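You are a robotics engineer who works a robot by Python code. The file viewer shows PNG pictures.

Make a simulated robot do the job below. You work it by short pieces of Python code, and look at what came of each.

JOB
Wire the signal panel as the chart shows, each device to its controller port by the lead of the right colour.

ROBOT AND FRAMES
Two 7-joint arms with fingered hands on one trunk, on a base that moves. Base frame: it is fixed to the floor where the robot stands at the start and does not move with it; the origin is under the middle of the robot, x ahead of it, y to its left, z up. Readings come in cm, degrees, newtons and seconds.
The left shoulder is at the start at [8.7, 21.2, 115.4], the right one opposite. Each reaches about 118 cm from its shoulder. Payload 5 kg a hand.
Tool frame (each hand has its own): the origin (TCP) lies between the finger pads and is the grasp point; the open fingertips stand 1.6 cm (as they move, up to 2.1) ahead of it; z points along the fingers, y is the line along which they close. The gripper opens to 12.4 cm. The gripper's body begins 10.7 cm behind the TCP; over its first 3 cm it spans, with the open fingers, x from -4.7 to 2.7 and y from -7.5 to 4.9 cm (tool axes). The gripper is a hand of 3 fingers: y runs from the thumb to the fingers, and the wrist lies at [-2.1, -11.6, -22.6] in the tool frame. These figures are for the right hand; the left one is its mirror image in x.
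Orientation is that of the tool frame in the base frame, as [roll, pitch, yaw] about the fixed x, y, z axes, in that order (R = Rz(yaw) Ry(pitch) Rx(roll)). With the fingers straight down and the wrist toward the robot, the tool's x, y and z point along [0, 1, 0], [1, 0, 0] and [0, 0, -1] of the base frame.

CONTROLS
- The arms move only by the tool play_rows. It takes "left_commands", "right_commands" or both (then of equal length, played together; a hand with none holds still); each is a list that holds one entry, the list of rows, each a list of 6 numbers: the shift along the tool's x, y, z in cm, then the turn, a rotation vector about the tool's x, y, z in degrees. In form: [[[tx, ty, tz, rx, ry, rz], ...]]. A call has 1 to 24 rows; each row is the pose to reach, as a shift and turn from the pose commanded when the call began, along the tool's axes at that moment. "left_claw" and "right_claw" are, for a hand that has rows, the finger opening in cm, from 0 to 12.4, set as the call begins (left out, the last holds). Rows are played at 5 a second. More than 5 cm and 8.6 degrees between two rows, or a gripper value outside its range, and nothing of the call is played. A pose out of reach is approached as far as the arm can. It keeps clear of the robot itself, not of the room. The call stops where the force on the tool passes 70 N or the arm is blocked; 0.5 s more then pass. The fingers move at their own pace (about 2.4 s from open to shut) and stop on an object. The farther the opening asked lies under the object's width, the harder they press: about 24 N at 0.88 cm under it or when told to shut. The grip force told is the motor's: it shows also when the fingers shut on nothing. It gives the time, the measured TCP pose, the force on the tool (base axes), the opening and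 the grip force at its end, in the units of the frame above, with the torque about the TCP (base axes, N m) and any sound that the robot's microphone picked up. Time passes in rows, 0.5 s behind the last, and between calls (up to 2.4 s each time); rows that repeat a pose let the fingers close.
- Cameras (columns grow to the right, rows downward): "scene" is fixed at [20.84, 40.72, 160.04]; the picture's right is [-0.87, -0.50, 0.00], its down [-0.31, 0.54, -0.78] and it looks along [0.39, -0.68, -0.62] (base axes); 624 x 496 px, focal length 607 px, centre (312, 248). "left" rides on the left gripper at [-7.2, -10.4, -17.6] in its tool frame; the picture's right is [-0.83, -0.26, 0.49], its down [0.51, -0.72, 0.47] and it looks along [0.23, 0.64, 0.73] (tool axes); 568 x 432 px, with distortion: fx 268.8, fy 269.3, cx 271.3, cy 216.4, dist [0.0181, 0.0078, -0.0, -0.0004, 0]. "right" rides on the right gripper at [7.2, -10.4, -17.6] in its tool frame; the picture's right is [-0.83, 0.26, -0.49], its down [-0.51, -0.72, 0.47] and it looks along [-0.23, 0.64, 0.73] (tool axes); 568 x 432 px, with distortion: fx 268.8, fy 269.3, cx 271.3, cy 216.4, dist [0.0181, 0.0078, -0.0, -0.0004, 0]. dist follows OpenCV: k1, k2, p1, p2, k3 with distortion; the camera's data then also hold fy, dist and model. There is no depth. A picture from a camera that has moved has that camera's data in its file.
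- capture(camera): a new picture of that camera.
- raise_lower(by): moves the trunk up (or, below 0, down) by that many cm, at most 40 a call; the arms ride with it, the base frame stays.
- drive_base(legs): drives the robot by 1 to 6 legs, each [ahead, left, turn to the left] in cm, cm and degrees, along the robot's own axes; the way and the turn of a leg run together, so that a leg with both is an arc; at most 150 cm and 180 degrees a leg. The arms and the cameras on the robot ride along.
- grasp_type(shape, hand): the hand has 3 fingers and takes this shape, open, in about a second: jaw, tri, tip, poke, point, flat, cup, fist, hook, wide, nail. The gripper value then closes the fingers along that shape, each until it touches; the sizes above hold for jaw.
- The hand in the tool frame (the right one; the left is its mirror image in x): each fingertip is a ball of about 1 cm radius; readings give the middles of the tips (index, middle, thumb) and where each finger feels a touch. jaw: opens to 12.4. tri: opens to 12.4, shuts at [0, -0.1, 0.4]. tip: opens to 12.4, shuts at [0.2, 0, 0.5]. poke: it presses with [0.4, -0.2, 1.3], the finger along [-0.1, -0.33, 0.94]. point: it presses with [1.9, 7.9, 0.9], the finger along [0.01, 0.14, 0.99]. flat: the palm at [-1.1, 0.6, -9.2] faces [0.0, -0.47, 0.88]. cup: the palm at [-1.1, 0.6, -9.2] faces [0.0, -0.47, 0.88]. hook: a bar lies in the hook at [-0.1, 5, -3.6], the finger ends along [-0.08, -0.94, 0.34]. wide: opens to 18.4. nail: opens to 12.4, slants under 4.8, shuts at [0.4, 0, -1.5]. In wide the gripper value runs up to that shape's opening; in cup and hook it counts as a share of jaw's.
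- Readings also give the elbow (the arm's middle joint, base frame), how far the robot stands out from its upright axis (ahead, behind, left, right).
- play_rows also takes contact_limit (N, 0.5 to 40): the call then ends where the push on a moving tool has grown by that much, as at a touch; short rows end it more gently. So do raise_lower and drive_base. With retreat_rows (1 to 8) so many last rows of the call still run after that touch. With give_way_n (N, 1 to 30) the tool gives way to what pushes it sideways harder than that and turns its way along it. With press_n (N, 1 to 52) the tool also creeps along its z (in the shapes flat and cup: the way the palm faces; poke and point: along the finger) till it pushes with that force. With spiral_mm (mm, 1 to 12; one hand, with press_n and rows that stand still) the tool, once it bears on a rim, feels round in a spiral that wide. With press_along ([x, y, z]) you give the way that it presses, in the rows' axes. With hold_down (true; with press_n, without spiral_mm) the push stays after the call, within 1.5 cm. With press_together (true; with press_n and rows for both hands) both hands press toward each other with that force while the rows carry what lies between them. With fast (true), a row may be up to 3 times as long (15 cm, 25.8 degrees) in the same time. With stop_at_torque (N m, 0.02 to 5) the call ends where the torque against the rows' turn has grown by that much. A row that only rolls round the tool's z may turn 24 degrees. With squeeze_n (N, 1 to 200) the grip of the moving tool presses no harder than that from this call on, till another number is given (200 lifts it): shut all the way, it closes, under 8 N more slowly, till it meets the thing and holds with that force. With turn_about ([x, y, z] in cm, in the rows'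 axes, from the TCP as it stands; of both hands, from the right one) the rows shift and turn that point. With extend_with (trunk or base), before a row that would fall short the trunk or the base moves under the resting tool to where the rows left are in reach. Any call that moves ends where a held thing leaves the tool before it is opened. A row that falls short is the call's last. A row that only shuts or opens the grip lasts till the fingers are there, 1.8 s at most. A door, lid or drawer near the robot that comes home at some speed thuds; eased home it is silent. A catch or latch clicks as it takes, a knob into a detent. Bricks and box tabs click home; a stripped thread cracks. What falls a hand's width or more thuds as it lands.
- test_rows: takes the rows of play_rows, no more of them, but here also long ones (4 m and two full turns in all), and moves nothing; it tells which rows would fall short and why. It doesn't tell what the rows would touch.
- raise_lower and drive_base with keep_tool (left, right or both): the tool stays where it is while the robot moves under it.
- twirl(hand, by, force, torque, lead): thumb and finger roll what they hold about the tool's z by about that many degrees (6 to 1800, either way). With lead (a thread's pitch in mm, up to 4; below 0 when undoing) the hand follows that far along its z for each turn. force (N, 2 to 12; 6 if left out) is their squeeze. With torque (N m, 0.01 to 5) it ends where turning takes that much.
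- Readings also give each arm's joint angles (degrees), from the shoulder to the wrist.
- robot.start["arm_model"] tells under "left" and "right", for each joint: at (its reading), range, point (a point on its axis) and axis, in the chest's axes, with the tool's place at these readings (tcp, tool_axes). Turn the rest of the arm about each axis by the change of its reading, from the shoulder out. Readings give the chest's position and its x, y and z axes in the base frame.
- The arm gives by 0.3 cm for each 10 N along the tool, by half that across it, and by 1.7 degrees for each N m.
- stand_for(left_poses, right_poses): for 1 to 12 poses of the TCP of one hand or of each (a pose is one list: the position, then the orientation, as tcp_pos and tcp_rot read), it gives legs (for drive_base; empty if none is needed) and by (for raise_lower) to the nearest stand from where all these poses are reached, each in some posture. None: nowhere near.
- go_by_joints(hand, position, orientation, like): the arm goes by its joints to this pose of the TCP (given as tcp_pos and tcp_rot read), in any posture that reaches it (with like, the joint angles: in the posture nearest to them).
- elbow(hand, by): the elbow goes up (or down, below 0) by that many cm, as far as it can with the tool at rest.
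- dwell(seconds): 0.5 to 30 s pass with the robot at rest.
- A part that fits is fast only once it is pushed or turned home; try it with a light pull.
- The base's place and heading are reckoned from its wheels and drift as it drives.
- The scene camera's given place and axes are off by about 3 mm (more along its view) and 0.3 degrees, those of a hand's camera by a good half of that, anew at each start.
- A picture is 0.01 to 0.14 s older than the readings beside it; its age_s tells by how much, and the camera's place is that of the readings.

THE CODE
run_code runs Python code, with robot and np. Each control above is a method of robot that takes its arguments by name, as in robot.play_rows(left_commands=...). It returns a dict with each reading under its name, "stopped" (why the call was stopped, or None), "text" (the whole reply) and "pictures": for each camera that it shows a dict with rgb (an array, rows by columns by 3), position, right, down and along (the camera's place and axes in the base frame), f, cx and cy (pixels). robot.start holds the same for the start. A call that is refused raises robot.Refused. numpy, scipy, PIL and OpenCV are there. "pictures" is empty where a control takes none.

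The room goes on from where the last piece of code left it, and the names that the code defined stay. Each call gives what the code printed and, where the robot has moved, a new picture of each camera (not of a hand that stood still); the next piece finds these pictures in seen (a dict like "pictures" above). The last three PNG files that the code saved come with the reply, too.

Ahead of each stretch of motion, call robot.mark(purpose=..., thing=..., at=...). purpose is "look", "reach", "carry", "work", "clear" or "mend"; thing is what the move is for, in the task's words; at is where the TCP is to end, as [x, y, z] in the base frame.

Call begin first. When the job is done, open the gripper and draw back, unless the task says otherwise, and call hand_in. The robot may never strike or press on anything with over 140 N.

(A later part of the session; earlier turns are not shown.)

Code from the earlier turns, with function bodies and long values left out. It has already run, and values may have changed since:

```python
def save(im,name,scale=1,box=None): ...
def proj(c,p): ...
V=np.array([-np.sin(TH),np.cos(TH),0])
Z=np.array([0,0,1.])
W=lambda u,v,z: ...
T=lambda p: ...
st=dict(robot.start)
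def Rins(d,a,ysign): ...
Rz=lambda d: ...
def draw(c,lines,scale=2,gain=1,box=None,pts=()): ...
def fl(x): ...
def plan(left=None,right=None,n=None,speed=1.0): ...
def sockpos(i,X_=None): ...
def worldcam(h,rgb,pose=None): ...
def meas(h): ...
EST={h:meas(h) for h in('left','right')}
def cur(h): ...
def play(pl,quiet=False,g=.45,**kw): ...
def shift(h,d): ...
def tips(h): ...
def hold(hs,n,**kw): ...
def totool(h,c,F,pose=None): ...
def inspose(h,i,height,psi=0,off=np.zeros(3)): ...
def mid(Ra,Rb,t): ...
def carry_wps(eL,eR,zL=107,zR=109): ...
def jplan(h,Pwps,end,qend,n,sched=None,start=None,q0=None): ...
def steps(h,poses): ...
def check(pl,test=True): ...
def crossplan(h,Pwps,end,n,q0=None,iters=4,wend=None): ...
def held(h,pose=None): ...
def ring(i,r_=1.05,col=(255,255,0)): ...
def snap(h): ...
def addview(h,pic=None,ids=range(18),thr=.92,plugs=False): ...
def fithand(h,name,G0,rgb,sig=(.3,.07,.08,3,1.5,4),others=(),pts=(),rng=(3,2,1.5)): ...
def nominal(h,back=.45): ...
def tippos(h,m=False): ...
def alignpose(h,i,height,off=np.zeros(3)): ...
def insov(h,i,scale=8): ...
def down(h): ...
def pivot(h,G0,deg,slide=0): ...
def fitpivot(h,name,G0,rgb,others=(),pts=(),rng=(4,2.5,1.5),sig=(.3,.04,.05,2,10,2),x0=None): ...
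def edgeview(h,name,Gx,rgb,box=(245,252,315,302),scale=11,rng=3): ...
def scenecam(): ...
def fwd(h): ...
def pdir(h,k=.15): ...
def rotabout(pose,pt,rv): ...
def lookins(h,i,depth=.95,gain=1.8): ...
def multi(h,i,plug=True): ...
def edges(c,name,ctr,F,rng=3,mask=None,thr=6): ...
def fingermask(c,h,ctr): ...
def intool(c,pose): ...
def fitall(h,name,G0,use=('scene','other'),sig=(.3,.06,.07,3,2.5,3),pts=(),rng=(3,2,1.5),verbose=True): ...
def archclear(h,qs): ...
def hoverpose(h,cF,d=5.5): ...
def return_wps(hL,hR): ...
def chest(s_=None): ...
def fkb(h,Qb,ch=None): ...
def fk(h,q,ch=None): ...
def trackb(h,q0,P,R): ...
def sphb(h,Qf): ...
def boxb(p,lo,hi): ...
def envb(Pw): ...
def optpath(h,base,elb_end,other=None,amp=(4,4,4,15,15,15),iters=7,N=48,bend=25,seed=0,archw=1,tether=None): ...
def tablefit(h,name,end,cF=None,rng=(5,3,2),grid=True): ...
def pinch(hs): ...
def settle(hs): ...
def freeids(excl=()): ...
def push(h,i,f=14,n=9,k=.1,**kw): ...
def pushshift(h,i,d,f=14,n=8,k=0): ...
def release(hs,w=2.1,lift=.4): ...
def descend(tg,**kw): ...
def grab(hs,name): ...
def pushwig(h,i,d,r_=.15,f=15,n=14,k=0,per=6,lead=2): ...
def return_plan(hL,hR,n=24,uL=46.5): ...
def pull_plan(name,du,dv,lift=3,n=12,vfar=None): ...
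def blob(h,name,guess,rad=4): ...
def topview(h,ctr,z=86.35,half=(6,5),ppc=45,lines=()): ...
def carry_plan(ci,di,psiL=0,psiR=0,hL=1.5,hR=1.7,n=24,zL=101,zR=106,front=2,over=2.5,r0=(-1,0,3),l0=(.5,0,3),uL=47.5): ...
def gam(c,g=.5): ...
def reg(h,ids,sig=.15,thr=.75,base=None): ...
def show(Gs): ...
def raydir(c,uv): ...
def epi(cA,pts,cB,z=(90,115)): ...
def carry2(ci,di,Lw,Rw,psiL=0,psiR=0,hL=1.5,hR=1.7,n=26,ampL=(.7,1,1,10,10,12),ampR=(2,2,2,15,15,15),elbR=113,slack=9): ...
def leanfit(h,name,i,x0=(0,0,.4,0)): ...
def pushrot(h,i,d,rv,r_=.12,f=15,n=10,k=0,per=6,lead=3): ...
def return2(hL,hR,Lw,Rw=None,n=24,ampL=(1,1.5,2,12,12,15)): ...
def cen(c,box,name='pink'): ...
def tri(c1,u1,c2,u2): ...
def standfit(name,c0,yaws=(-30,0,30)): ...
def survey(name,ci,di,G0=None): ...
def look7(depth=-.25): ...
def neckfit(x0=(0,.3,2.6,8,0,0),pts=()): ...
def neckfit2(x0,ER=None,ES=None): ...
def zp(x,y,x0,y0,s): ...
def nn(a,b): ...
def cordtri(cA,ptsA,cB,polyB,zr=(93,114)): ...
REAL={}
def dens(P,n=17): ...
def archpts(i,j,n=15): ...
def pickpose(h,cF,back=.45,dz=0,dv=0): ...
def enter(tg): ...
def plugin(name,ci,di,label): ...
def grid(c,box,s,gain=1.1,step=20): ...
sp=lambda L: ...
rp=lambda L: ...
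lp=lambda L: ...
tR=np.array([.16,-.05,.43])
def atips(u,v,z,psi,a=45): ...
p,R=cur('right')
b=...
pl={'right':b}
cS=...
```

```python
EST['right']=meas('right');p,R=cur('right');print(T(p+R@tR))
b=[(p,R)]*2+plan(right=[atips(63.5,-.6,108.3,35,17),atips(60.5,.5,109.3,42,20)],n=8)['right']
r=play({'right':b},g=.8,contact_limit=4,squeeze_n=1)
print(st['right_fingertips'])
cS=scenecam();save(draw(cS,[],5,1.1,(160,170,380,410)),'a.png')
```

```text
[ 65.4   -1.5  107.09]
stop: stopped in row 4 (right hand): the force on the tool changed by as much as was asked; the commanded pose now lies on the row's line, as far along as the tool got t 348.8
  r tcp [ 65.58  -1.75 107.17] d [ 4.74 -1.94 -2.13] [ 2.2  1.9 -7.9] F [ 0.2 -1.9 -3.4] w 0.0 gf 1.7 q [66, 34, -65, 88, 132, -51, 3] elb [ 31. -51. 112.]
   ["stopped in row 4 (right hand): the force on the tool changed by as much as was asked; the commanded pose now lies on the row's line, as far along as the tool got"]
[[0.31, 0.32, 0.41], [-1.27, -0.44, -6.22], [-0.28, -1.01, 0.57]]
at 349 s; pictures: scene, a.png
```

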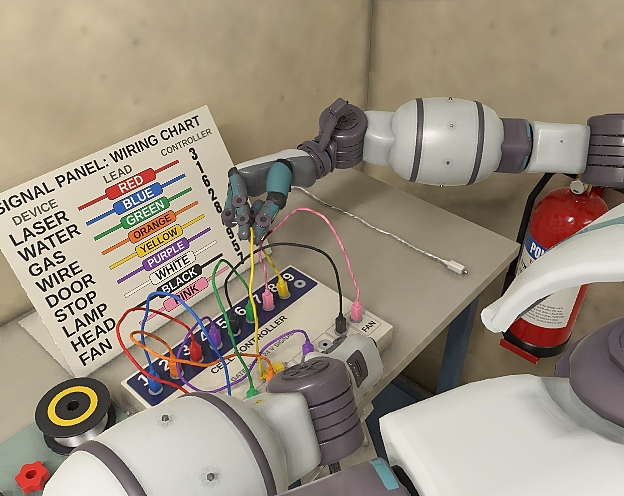

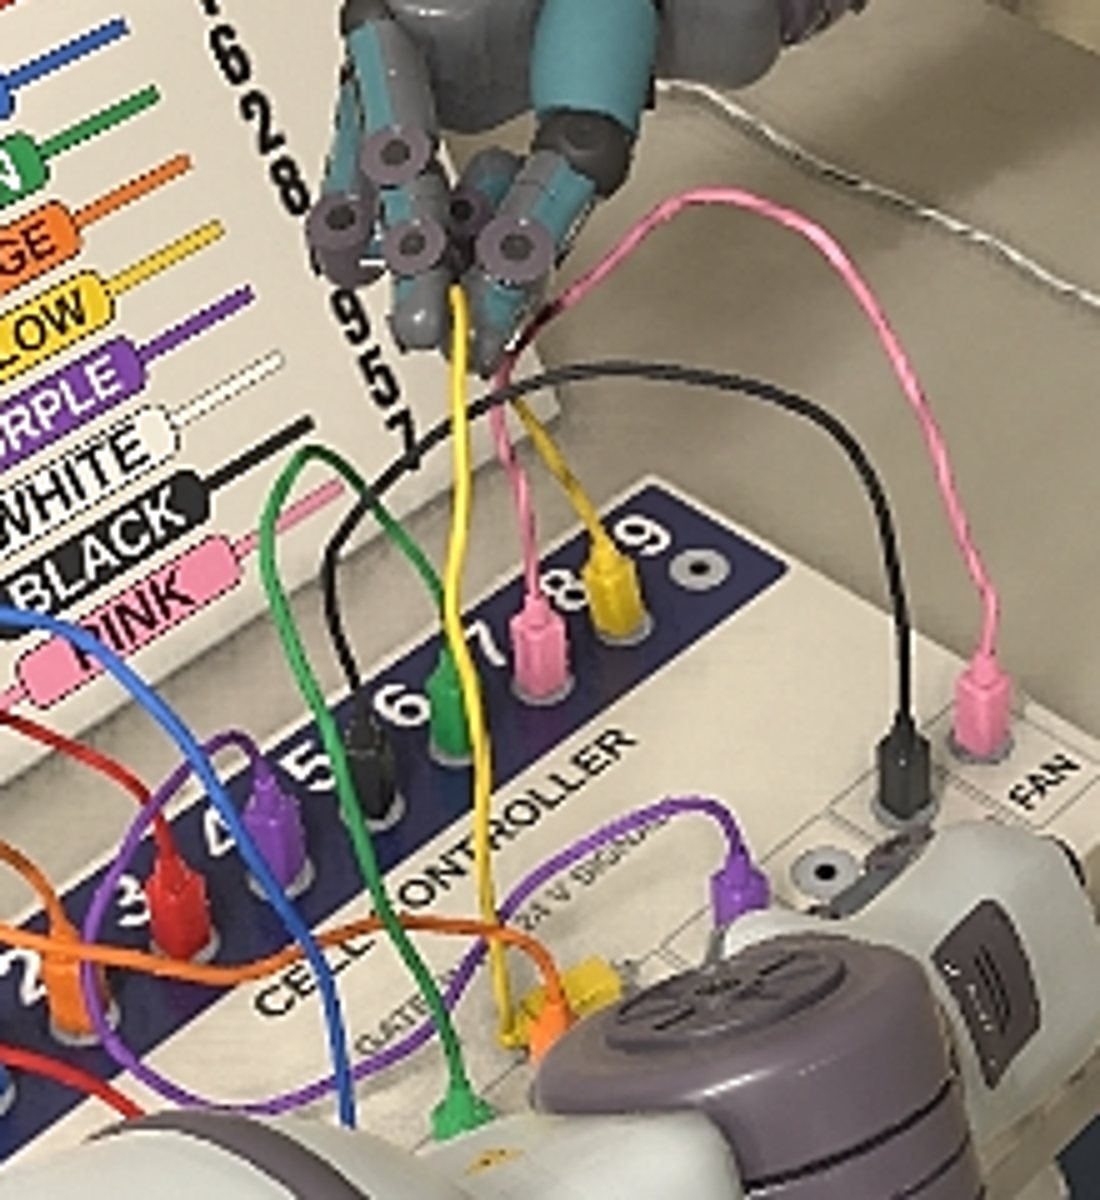

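```python
EST['right']=meas('right');p,R=cur('right');t0=T(p+R@tR);print(t0)
b=plan(right=[atips(64.6,-1.6,106.6,22,17),atips(63.5,-1.3,106.5,3,17)],n=6)['right'];pl={'right':b};check(pl)
robot.mark(purpose='mend',thing='yellow lead, free the cord in the finger ring',at=fl(b[-1][0]))
r=play(pl,g=.8)
cS=scenecam();cR=worldcam('right',snap('right')['rgb']);save(np.hstack([draw(cS,[],5,1.1,(200,170,340,310)),draw(cR,[],5,1.1,(190,200,330,340))]),'a.png')
```

```text
[ 65.28  -1.4  107.2 ]
right 6 (np.float64(0.5), np.float64(7.1)) err 0.0 margin [76, 59, 37, 31, 33, 68, 129] q [94, 46, -110, 113, 111, 11, 43] {'ext': (3.2, 'up', 2)}
arms (16.4, 'hand', 'hand', 5)
   ['every row is in reach']
stop: None t 350.9
  r tcp [ 63.63  -1.75 106.42] d [ 0.05  0.   -0.05] [ 0.  -0.2 -0.1] F [ 0.7 -0.4  0.2] w 0.0 gf 0.6 q [94, 46, -111, 112, 110, 11, 44] elb [ 31. -59. 129.]
at 351 s; pictures: scene, right, a.png
```

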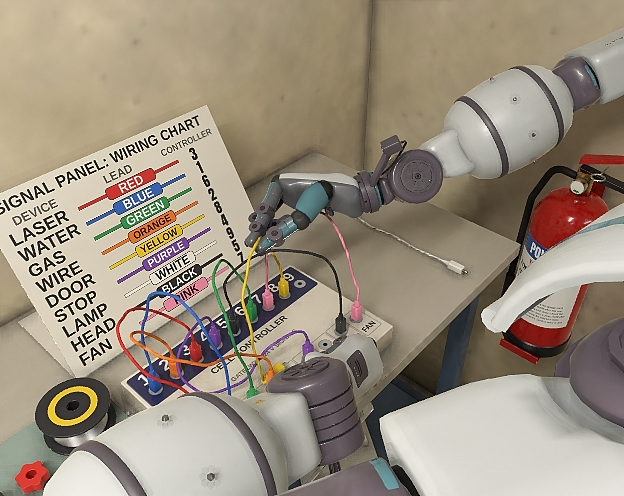

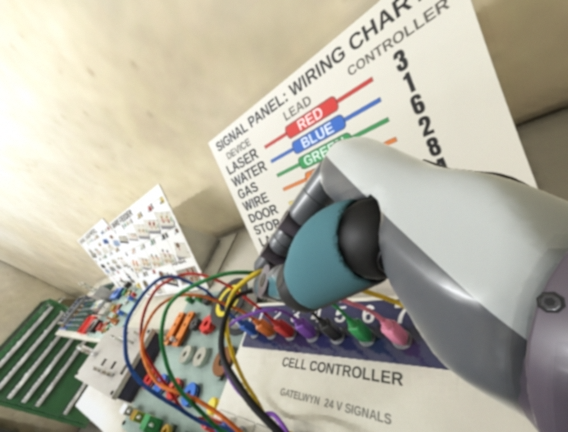

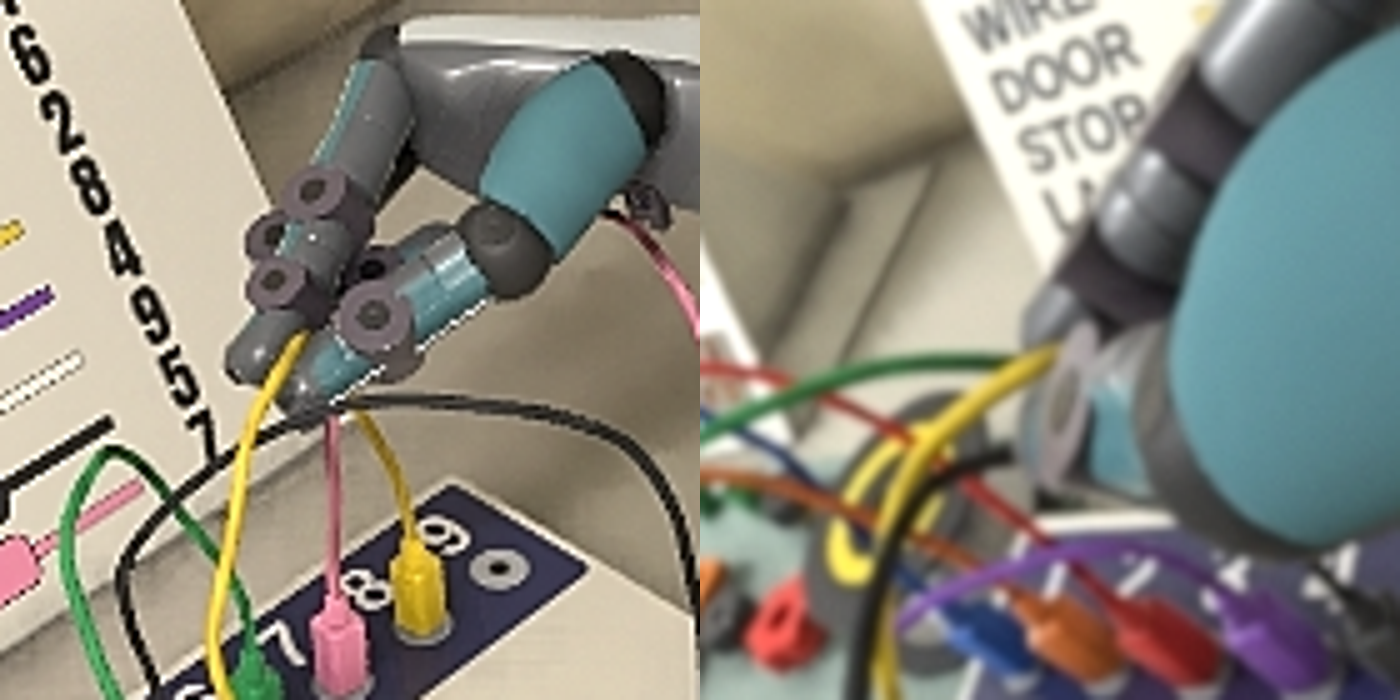

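```python
p,R=cur('right')
b=[(p,R)]+plan(right=[atips(61.3,0,108,-3,15),atips(58,1.3,109.3,-6,15)],n=8)['right'];pl={'right':b};check(pl)
robot.mark(purpose='mend',thing='yellow lead, lift the cord to stand the loose plug up',at=fl(b[-1][0]))
r=play(pl,g=.8,right_claw=.31,contact_limit=3.5)
print(st['right_fingertips'],st['left_fingertips'])
cS=scenecam();save(draw(cS,[],5,1.1,(160,170,380,410)),'a.png')
```

```text
right 9 (np.float64(1.1), np.float64(2.0)) err 0.0 margin [64, 65, 20, 17, 26, 80, 128] q [106, 42, -127, 127, 138, 35, 24] {}
arms (11.5, 'hand', 'hand', 8)
   ['every row is in reach']
stop: None t 359.2
  r tcp [ 57.85   0.79 109.47] d [-0.15 -0.05  0.21] [-0.3  0.2  0.2] F [-0.2  0.3  1.8] w 0.23 gf 0.1 q [105, 43, -126, 126, 138, 34, 24] elb [ 33. -57. 135.]
[[0.32, 1.07, 0.59], [-1.32, -0.4, -5.68], [0.08, -1.2, 0.39]] [[-0.12, 2.37, 0.52], [1.15, -0.41, -5.72], [0.02, -2.53, 0.42]]
at 359 s; pictures: scene, right, a.png
```

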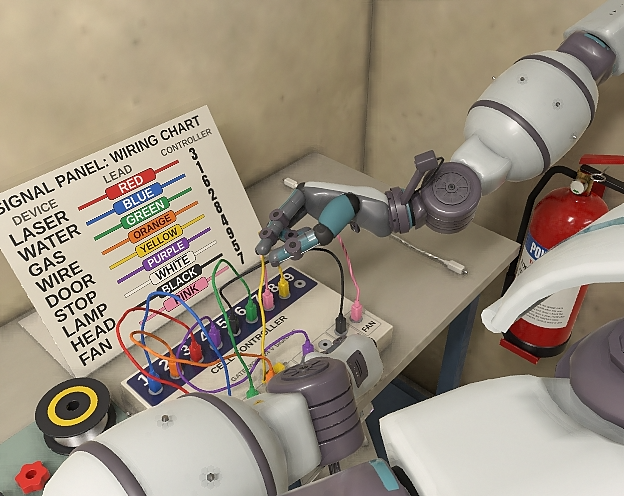

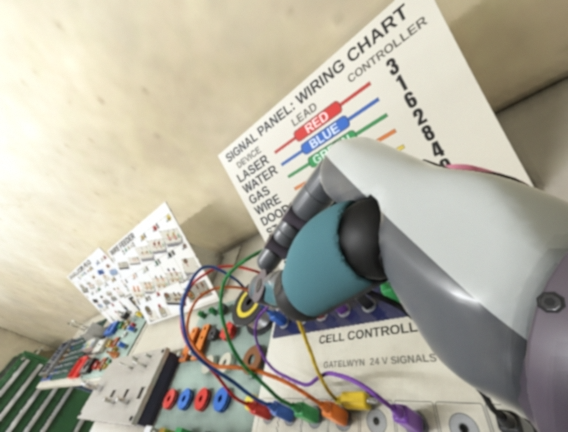

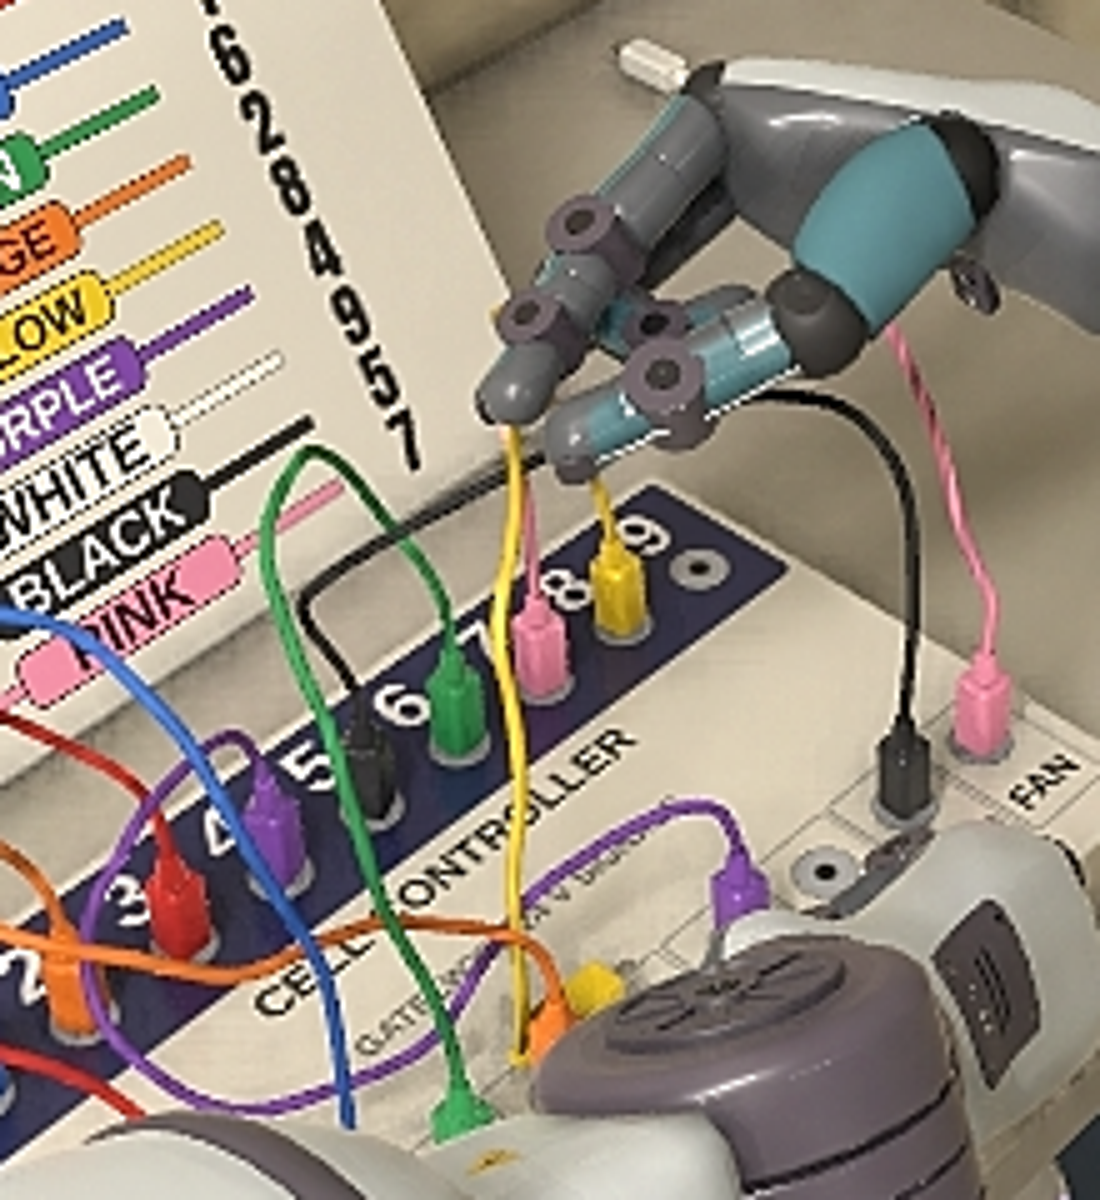

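```python
cR=worldcam('right',snap('right')['rgb']);cL=worldcam('left',snap('left')['rgb']);cS=scenecam()
save(grid(cS,(200,200,380,400),5),'a.png');save(grid(cR,(220,280,480,432),4,1),'b.png');save(grid(cL,(80,250,370,432),4,1.2),'c.png')
```

```text
at 359 s; pictures: a.png, b.png, c.png
```

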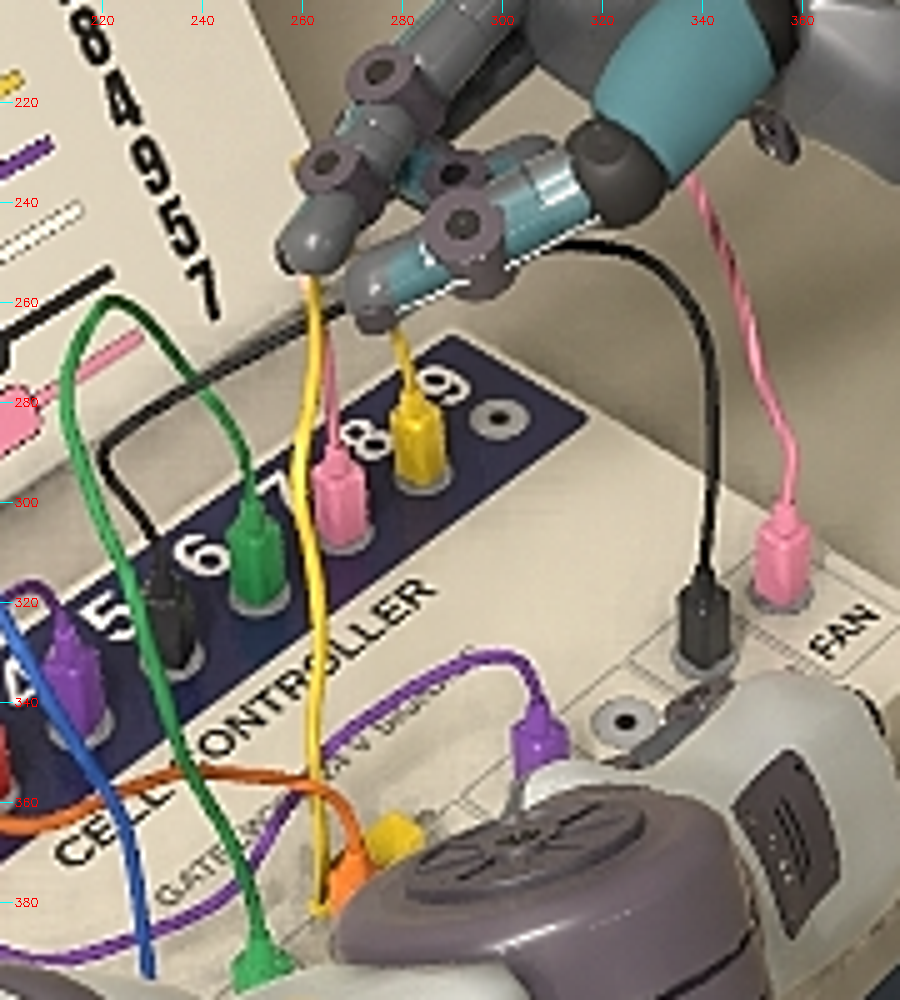

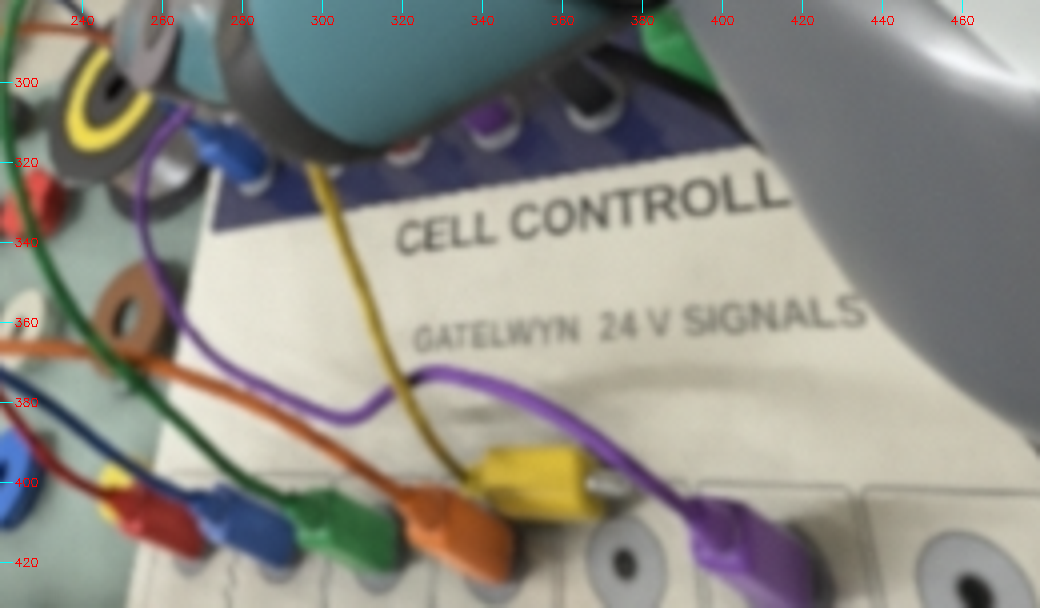

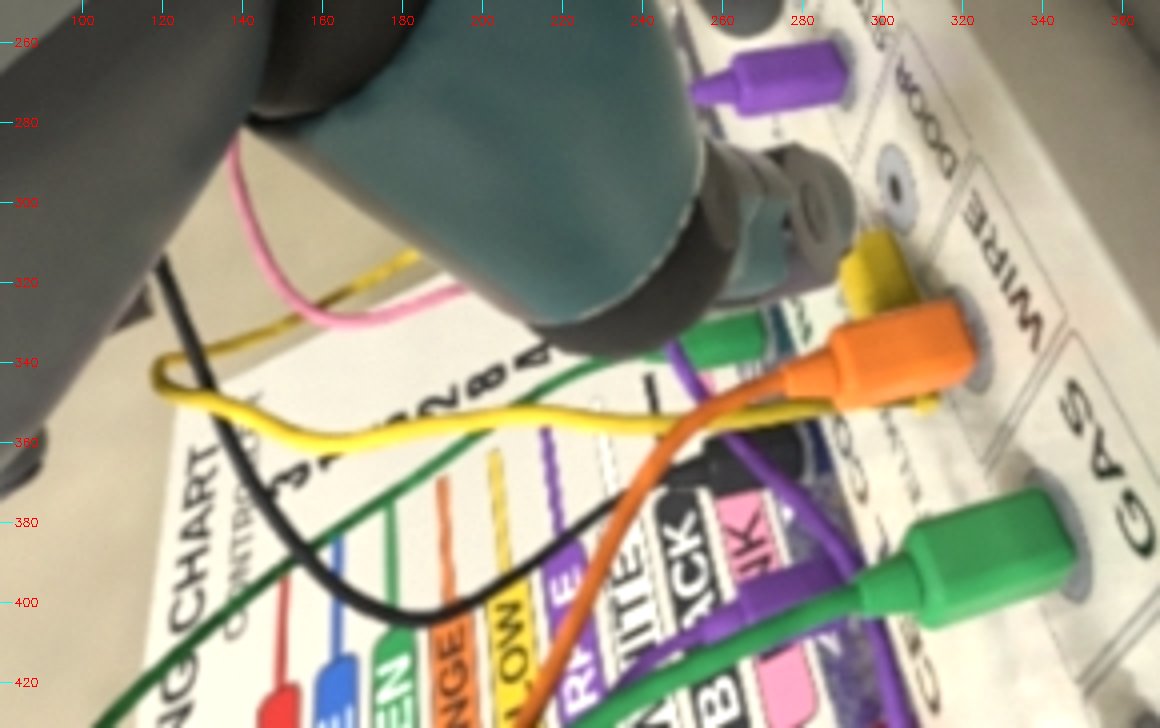

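```python
sp=lambda L:[(200+(x_+.5)/5-.5,200+(y_+.5)/5-.5) for x_,y_ in L]
lp=lambda L:[(80+(x_+.5)/4-.5,250+(y_+.5)/4-.5) for x_,y_ in L]
rp=lambda L:[(220+(x_+.5)/4-.5,280+(y_+.5)/4-.5) for x_,y_ in L]
yL=lp([(157,375),(175,393),(225,405),(280,433),(335,443),(430,428),(510,413),(570,420),(660,426),(760,417),(840,409),(935,400)])
print('yellow');o=cordtri(cS,sp([(313,290),(314,340),(311,390),(301,440),(301,500),(312,560),(320,630),(317,700),(315,760),(320,850),(320,905)]),cL,yL,zr=(90,112))
Y=np.array([x_[0] for x_ in o if x_]);print(np.r_[0,np.cumsum(np.linalg.norm(np.diff(Y[::-1],axis=0),axis=1))].round(1))
print('R check',proj(cR,Y).round(0).tolist(),rp([(315,170),(350,260),(385,350),(420,420),(470,480)]))
print('black');o=cordtri(cS,sp([(130,500),(105,465),(130,425),(200,385),(290,335),(340,308)]),cL,lp([(640,490),(540,565),(470,605),(420,620),(360,608),(300,555),(240,455),(200,365),(162,265)]),zr=(93,112))
```

```text
yellow
[262. 258.] [([60.6, 0.3, 106.4], np.float64(0.2))]
[262. 268.] [([59.8, 1.1, 105.5], np.float64(0.3))]
[262. 278.] [([59.0, 2.0, 104.7], np.float64(0.2))]
[260. 288.] [([58.6, 2.9, 103.7], np.float64(0.2))]
[260. 300.] [([57.9, 3.8, 102.5], np.float64(0.2))]
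[262. 312.] [([57.0, 4.3, 101.1], np.float64(0.0))]
[264. 326.] [([56.5, 4.7, 99.0], np.float64(0.3))]
[263. 340.] [([55.8, 5.6, 97.4], np.float64(0.2))]
[263. 352.] [([55.3, 6.2, 95.8], np.float64(0.2))]
[264. 370.] [([54.6, 6.9, 93.1], np.float64(0.2))]
[264. 381.] [([54.5, 7.2, 91.1], np.float64(0.1))]
[ 0.   2.   4.9  6.7  8.7 10.9 12.6 14.2 15.6 17.1 18.5]
R check [[302.0, 264.0], [300.0, 279.0], [297.0, 293.0], [296.0, 304.0], [296.0, 319.0], [300.0, 335.0], [310.0, 350.0], [311.0, 365.0], [315.0, 376.0], [325.0, 393.0], [333.0, 401.0]] [(298.375, 322.125), (307.125, 344.625), (315.875, 367.125), (324.625, 384.625), (337.125, 399.625)]
black
[226. 300.] [([68.0, 1.9, 94.7], np.float64(0.7)), ([63.2, 5.6, 100.4], np.float64(0.1))]
[221. 293.] [([70.0, 1.2, 94.5], np.float64(0.0)), ([69.6, 1.5, 95.0], np.float64(0.3)), ([65.1, 4.9, 100.1], np.float64(0.1))]
[226. 285.] [([63.8, 4.8, 102.4], np.float64(0.2))]
[240. 277.] [([62.1, 3.4, 104.0], np.float64(0.2))]
[258. 267.] [([60.6, 1.2, 105.3], np.float64(0.1))]
[268. 261.] [([59.9, -0.0, 105.9], np.float64(0.2))]
at 359 s; pictures: none, as the robot has not moved
```

```python
REAL[(4,16)]=dens([(65.8,2.85,92),(65.5,4.2,98),(65.1,4.9,100.1),(63.8,4.8,102.4),(62.1,3.4,104),(60.6,1.2,105.3),(59.9,0,105.9),(57,-4.5,105.5),(54,-8,101),(53.3,-8.55,92)])
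Pc=W(57.1,4.25,101.2);tP=np.array([.16,-.05,-.4])
for psi,a in((45,90),(45,95),(35,90),(55,90)):
    Rv=Rins(Rz(psi)@-V,a,1);eP=(Pc-Rv@tP,Rv);p,R=cur('right')
    b=plan(right=[(W(57.3,3,110),mid(R,Rv,.55)),(eP[0]+Z*6.5-fwd('right')*0,Rv),eP],n=20)['right']
    print(psi,a,T(Rv[:,2]),T(Rv[:,1]));Q=check({'right':b});print(np.round(Q['right'][::4]).astype(int).tolist(),fkb('right',np.array(Q['right']))[2][::4,3].round(0).tolist())
print((np.array(Y)-eP[0])@Rv)
```

```text
45 90 [-0.  0. -1.] [0.71 0.71 0.  ]
right 20 (np.float64(2.9), np.float64(5.4)) err 7.62 margin [19, 16, 0, 17, 0, 81, 150] q [144, -7, -147, 120, 164, 19, -21] {}
arms (7.0, 'hand', 'hand', 19)
   ['right hand would fall short: row 15, 16, 17, 18, 19, 20 (row 15: joint 3, 5 at its end (1 is at the shoulder); short by 0.4 cm and 3.0 degrees; another posture of the arm reaches the last pose; with extend_with the robot looks for a place from which the rows are in reach)']
[[107, 42, -127, 127, 139, 34, 22], [122, 35, -135, 126, 146, 26, 11], [135, 24, -143, 125, 151, 21, 4], [145, 10, -147, 123, 154, 16, -3], [151, -4, -147, 121, 164, 13, -17]] [[21.0, -63.0, 136.0], [24.0, -59.0, 146.0], [27.0, -52.0, 157.0], [30.0, -41.0, 165.0], [31.0, -28.0, 169.0]]
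45 95 [ 0.06 -0.06 -1.  ] [ 0.71  0.71 -0.  ]
right 20 (np.float64(2.8), np.float64(5.6)) err 10.46 margin [16, 9, 0, 17, 0, 81, 150] q [148, -14, -147, 122, 164, 23, -17] {}
arms (5.4, 'hand', 'hand', 19)
   ['right hand would fall short: row 14, 15, 16, 17, 18, 19, 20 (row 14: joint 3, 5 at its end (1 is at the shoulder); short by 0.4 cm and 6.0 degrees; another posture of the arm reaches the last pose; with extend_with the robot looks for a place from which the rows are in reach)']
[[107, 42, -127, 127, 140, 34, 22], [123, 35, -136, 127, 148, 27, 10], [137, 22, -144, 126, 153, 23, 2], [147, 7, -147, 124, 161, 18, -8], [154, -10, -147, 123, 164, 17, -15]] [[21.0, -63.0, 136.0], [24.0, -59.0, 147.0], [28.0, -50.0, 158.0], [30.0, -38.0, 166.0], [30.0, -23.0, 170.0]]
35 90 [-0.  0. -1.] [ 0.82  0.57 -0.  ]
right 20 (np.float64(2.9), np.float64(5.2)) err 12.32 margin [14, 7, 0, 17, 0, 81, 150] q [149, -16, -147, 122, 164, 24, -5] {}
arms (4.2, 'hand', 'hand', 19)
   ['right hand would fall short: row 13, 14, 15, 16, 17, 18, 19, 20 (row 13: joint 3, 5 at its end (1 is at the shoulder); short by 0.4 cm and 6.0 degrees; another posture of the arm reaches the last pose; with extend_with the robot looks for a place from which the rows are in reach)']
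[[107, 42, -127, 127, 140, 34, 22], [123, 34, -137, 127, 150, 29, 10], [137, 21, -145, 127, 159, 25, 3], [148, 5, -147, 125, 164, 20, -3], [156, -13, -147, 123, 164, 18, -3]] [[21.0, -63.0, 136.0], [25.0, -59.0, 147.0], [28.0, -50.0, 159.0], [30.0, -37.0, 167.0], [30.0, -21.0, 171.0]]
55 90 [-0.  0. -1.] [0.57 0.82 0.  ]
right 20 (np.float64(2.8), np.float64(5.7)) err 5.29 margin [22, 20, 0, 17, 11, 82, 150] q [141, -2, -147, 118, 153, 13, -21] {}
arms (8.4, 'hand', 'hand', 19)
   ['right hand would fall short: row 18, 19, 20 (row 18: joint 3, 5 at its end (1 is at the shoulder); short by 1.1 cm and 1.0 degrees; another posture of the arm reaches the last pose; with extend_with the robot looks for a place from which the rows are in reach)']
[[107, 42, -127, 127, 139, 33, 22], [120, 37, -134, 125, 141, 24, 13], [132, 27, -140, 123, 142, 16, 6], [141, 15, -145, 121, 141, 11, 0], [148, 0, -147, 119, 142, 8, -7]] [[21.0, -63.0, 136.0], [23.0, -60.0, 145.0], [27.0, -54.0, 154.0], [29.0, -45.0, 162.0], [31.0, -33.0, 167.0]]
[[-4.93 -1.27 -5.6 ]
 [-3.86 -1.07 -4.7 ]
 [-2.71 -0.75 -3.9 ]
 [-1.84 -0.27 -2.9 ]
 [-0.73 -0.01 -1.7 ]
 [ 0.24 -0.08 -0.3 ]
 [ 0.9  -0.08  1.8 ]
 [ 2.    0.28  3.4 ]
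 [ 2.75  0.55  5.  ]
 [ 3.72  0.72  7.7 ]
 [ 4.04  0.88  9.7 ]]
at 359 s; pictures: scene
```

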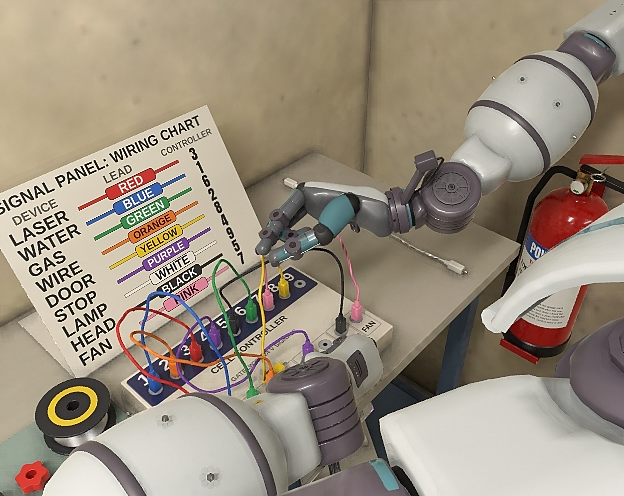

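```python
p,R=cur('right');res=[]
for psi,a,pm,am in((45,90,45,20),(50,88,55,15),(55,88,60,25),(50,88,40,10),(55,85,70,30)):
    Rv=Rins(Rz(psi)@-V,a,1);eP=(Pc-Rv@tP,Rv)
    b=plan(right=[atips(57.8,2,110.3,pm,am),atips(57.2,3.8,109.5,psi,a-12),(eP[0]+Z*4,Rv),eP],n=24)['right']
    print(psi,a,pm,am);Q=check({'right':b});print(np.round(Q['right'][3::4]).astype(int).tolist(),fkb('right',np.array(Q['right']))[2][3::4,3].round(0).tolist());res.append(b)
```

```text
45 90 45 20
right 24 (np.float64(3.1), np.float64(5.7)) err 0.0 margin [64, 53, 22, 18, 28, 53, 129] q [89, 30, -91, 120, 52, -60, 42] {'ext': (3.4, 'up', 5)}
arms (8.4, 'hand', 'hand', 23)
   ['every row is in reach']
[[81, 49, -91, 117, 104, -5, 43], [65, 39, -65, 103, 124, -44, 13], [73, 36, -69, 101, 117, -53, 11], [84, 36, -77, 110, 96, -52, 23], [93, 33, -84, 118, 72, -58, 37], [89, 30, -91, 120, 52, -60, 42]] [[14.0, -64.0, 123.0], [17.0, -58.0, 113.0], [22.0, -58.0, 117.0], [24.0, -59.0, 123.0], [27.0, -58.0, 128.0], [29.0, -56.0, 125.0]]
50 88 55 15
right 24 (np.float64(3.4), np.float64(6.3)) err 0.0 margin [65, 53, 22, 18, 28, 49, 131] q [90, 31, -92, 118, 58, -55, 35] {'ext': (3.5, 'up', 5)}
arms (8.7, 'hand', 'hand', 23)
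   ['every row is in reach']
[[74, 48, -83, 116, 115, -11, 31], [66, 37, -66, 99, 132, -49, 7], [73, 31, -68, 92, 130, -64, 2], [83, 34, -76, 103, 109, -56, 10], [93, 33, -84, 115, 81, -55, 27], [90, 31, -92, 118, 58, -55, 35]] [[13.0, -63.0, 119.0], [18.0, -57.0, 112.0], [24.0, -55.0, 115.0], [25.0, -58.0, 122.0], [27.0, -58.0, 128.0], [28.0, -56.0, 126.0]]
55 88 60 25
right 24 (np.float64(3.3), np.float64(6.1)) err 0.01 margin [64, 52, 22, 18, 28, 46, 131] q [88, 31, -90, 117, 62, -55, 27] {'ext': (4.5, 'up', 5)}
arms (8.7, 'hand', 'hand', 23)
   ['every row is in reach']
[[78, 49, -87, 117, 104, -8, 41], [68, 39, -68, 102, 125, -45, 10], [74, 29, -69, 89, 130, -69, -2], [83, 32, -74, 101, 110, -60, 5], [91, 33, -82, 114, 84, -56, 19], [88, 31, -90, 117, 62, -55, 27]] [[14.0, -64.0, 121.0], [18.0, -59.0, 114.0], [26.0, -54.0, 116.0], [26.0, -57.0, 122.0], [27.0, -57.0, 127.0], [28.0, -56.0, 125.0]]
50 88 40 10
right 24 (np.float64(3.2), np.float64(5.9)) err 0.01 margin [65, 54, 22, 18, 28, 55, 130] q [87, 31, -88, 118, 57, -58, 33] {'ext': (1.6, 'up', 5)}
arms (8.7, 'hand', 'hand', 23)
   ['every row is in reach']
[[67, 47, -76, 116, 106, -13, 39], [60, 36, -60, 100, 130, -48, 10], [70, 36, -66, 102, 118, -52, 11], [81, 36, -74, 108, 99, -53, 18], [90, 33, -80, 116, 78, -58, 27], [87, 31, -88, 118, 57, -58, 33]] [[12.0, -62.0, 116.0], [16.0, -56.0, 109.0], [20.0, -57.0, 115.0], [23.0, -59.0, 121.0], [27.0, -58.0, 127.0], [28.0, -56.0, 123.0]]
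55 85 70 30
right 24 (np.float64(3.4), np.float64(6.3)) err 0.01 margin [64, 47, 22, 18, 28, 37, 132] q [88, 31, -89, 116, 66, -53, 25] {'ext': (4.9, 'up', 5)}
arms (8.7, 'hand', 'hand', 23)
   ['every row is in reach']
[[78, 49, -87, 117, 104, -9, 40], [70, 39, -68, 102, 125, -46, 8], [76, 27, -70, 87, 130, -72, -5], [82, 29, -74, 96, 116, -67, -2], [90, 33, -81, 112, 88, -56, 17], [88, 31, -89, 116, 66, -53, 25]] [[14.0, -64.0, 121.0], [18.0, -59.0, 115.0], [27.0, -53.0, 117.0], [28.0, -55.0, 121.0], [27.0, -58.0, 127.0], [28.0, -56.0, 124.0]]
at 359 s; pictures: scene
```

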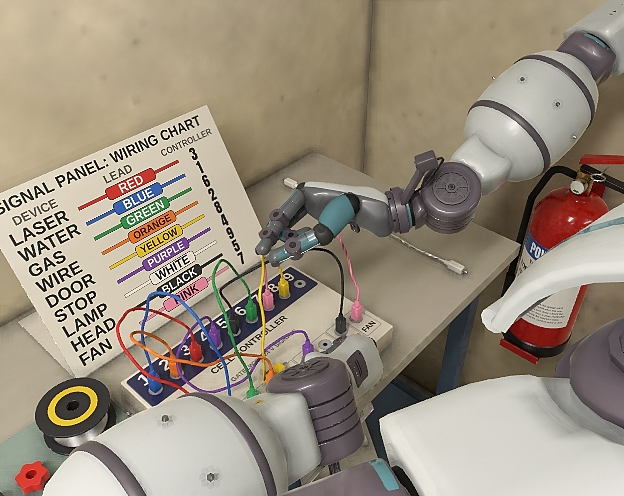

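```python
Rv=Rins(Rz(50)@-V,90,1);eP=(Pc-Rv@tP,Rv)
b=plan(right=[atips(57.8,2,111.3,56,28),atips(57,4,110,52,78),(eP[0]+Z*4,Rv),eP],n=24)['right'];Q=check({'right':b})
if steps('right',b)[1]<8.4:
    robot.mark(purpose='mend',thing='yellow cord, pinch it 11 cm from the loose plug',at=fl(eP[0]))
    r=play({'right':b},g=.8,right_claw=2.2)
    cR=worldcam('right',snap('right')['rgb']);cL=worldcam('left',snap('left')['rgb']);cS=scenecam()
    p,R=cur('right');pts=[(p+R@np.array(t),(255,0,0)) for t in st['right_fingertips'][::2]]+[(p+R@tP,(0,0,255))];L=[(Y[k],Y[k+1],(0,255,0)) for k in range(len(Y)-1)]
    save(np.hstack([draw(cS,L,5,1.1,(210,250,330,390),pts),draw(cR,L,5,1.1,(190,200,330,340),pts)]),'a.png');save(draw(cL,L,4,1.2,(80,250,370,432),pts),'b.png')
```

```text
right 24 (np.float64(3.3), np.float64(5.9)) err 0.01 margin [64, 53, 21, 18, 28, 50, 131] q [89, 30, -90, 119, 55, -58, 35] {'ext': (4.9, 'up', 6)}
arms (8.7, 'hand', 'hand', 23)
   ['every row is in reach']
stop: None t 364.9
  r tcp [ 57.35   4.07 100.7 ] d [ 0.1  -0.11 -0.1 ] [ 0.2 -0.1 -0.1] F [0.  0.8 0.5] w 1.93 gf 0.0 q [90, 30, -93, 118, 56, -55, 36] elb [ 40. -49. 126.]
at 365 s; pictures: scene, right, a.png, b.png
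```

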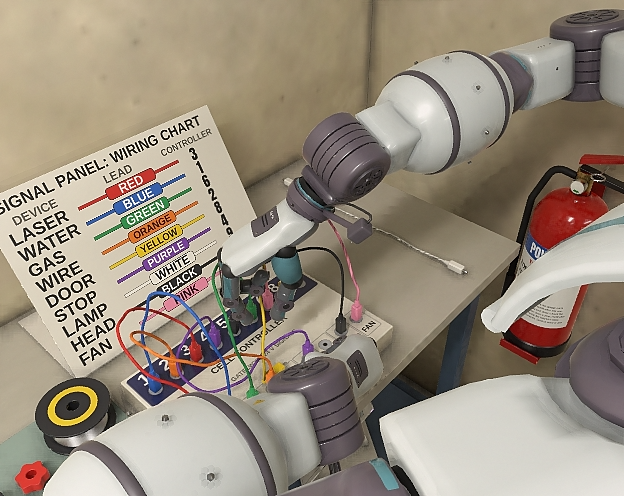

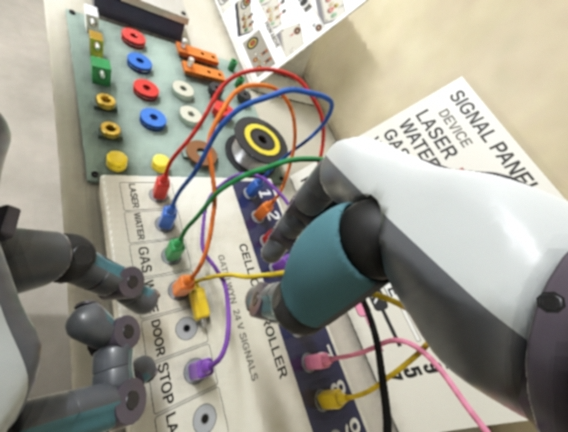

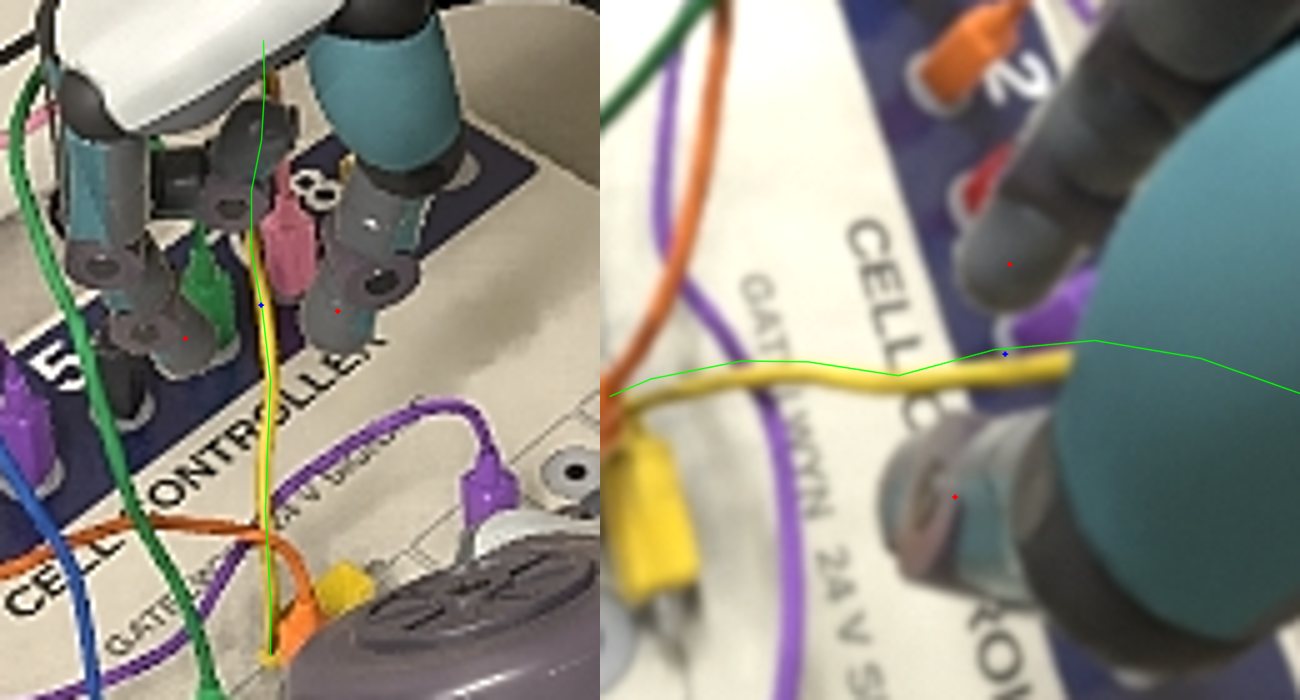

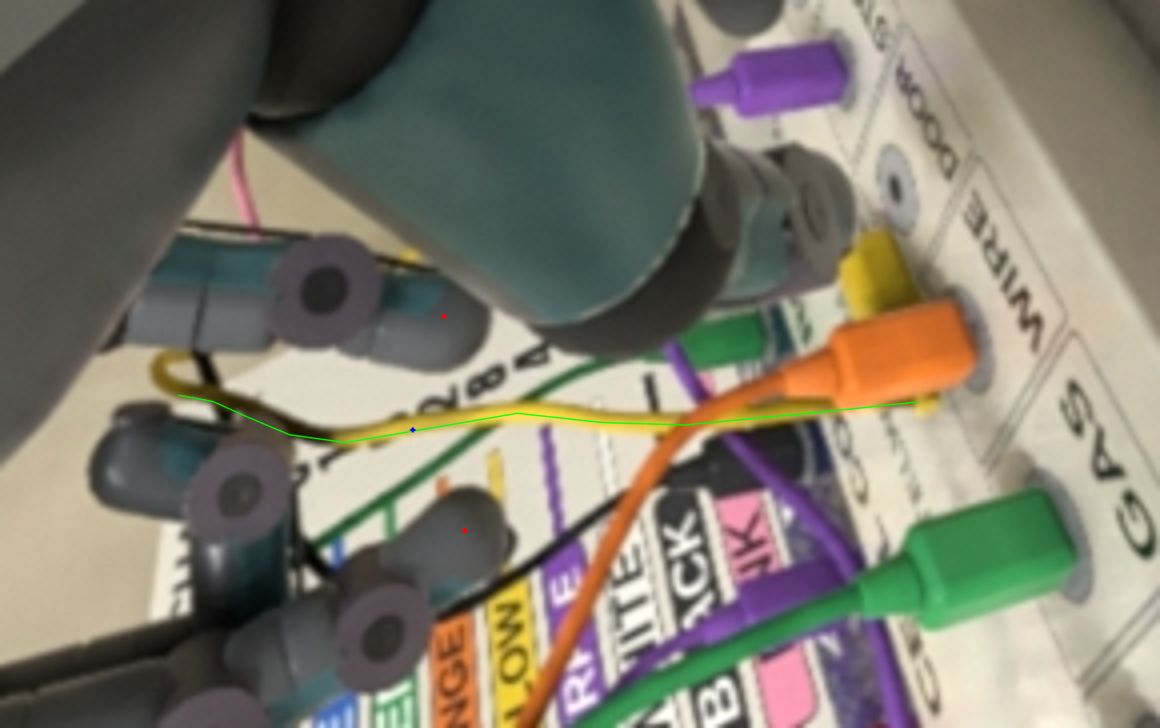

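```python
p,R=cur('right');p1=p-R[:,0]*.12
r=play({'right':[(p1,R)]*5},g=.5,right_claw=0,squeeze_n=12)
print(st['right_fingertips'])
b=plan(right=[(W(56,3.2,104.2)-R@tP,R),(W(54.4,2.4,105.7)-R@tP,R)],n=10)['right'];check({'right':b})
robot.mark(purpose='mend',thing='yellow lead, stand the loose plug up by its cord',at=fl(b[-1][0]))
r=play({'right':b},g=.8,contact_limit=3.5)
def lookplug():
    cR=worldcam('right',snap('right')['rgb']);cL=worldcam('left',snap('left')['rgb']);cS=scenecam();ims=[]
    for c,w in((cS,35),(cR,50),(cL,60)):
        a=proj(c,sockpos(13)+Z*3);ims.append(draw(c,ring(13),250/w,1.15,(a[0]-w,a[1]-w,a[0]+w,a[1]+w))[:495,:495])
    save(np.hstack(ims),'a.png')
lookplug()
```

```text
stop: None t 366.3
  r tcp [ 57.62   4.09 100.76] d [0.19 0.07 0.04] [ 0.1 -0.1 -0. ] F [ 0.2 -0.2 -0.2] w 0.02 gf 11.9 q [90, 30, -93, 118, 56, -55, 36] elb [ 40. -49. 126.]
   ['left_mean force: [-0.03, 0.12, -0.11]', 'right_mean force: [0.09, -0.04, 0.21]']
[[0.38, 0.73, 0.56], [-1.35, -0.44, -5.86], [0.1, -0.94, 0.51]]
right 10 (np.float64(0.7), np.float64(0.0)) err 0.01 margin [76, 53, 54, 19, 105, 57, 134] q [94, 34, -91, 125, 59, -58, 38] {}
arms (8.6, 'hand', 'hand', 9)
   ['every row is in reach']
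stop: None t 369.3
  r tcp [ 54.48   2.38 105.43] d [-0.08  0.04  0.13] [ 0.1 -0.1 -0. ] F [ 0.2 -0.5  1.2] w 0.02 gf 11.7 q [94, 33, -91, 124, 59, -58, 38] elb [ 38. -51. 129.]
at 370 s; pictures: scene, right, a.png
```

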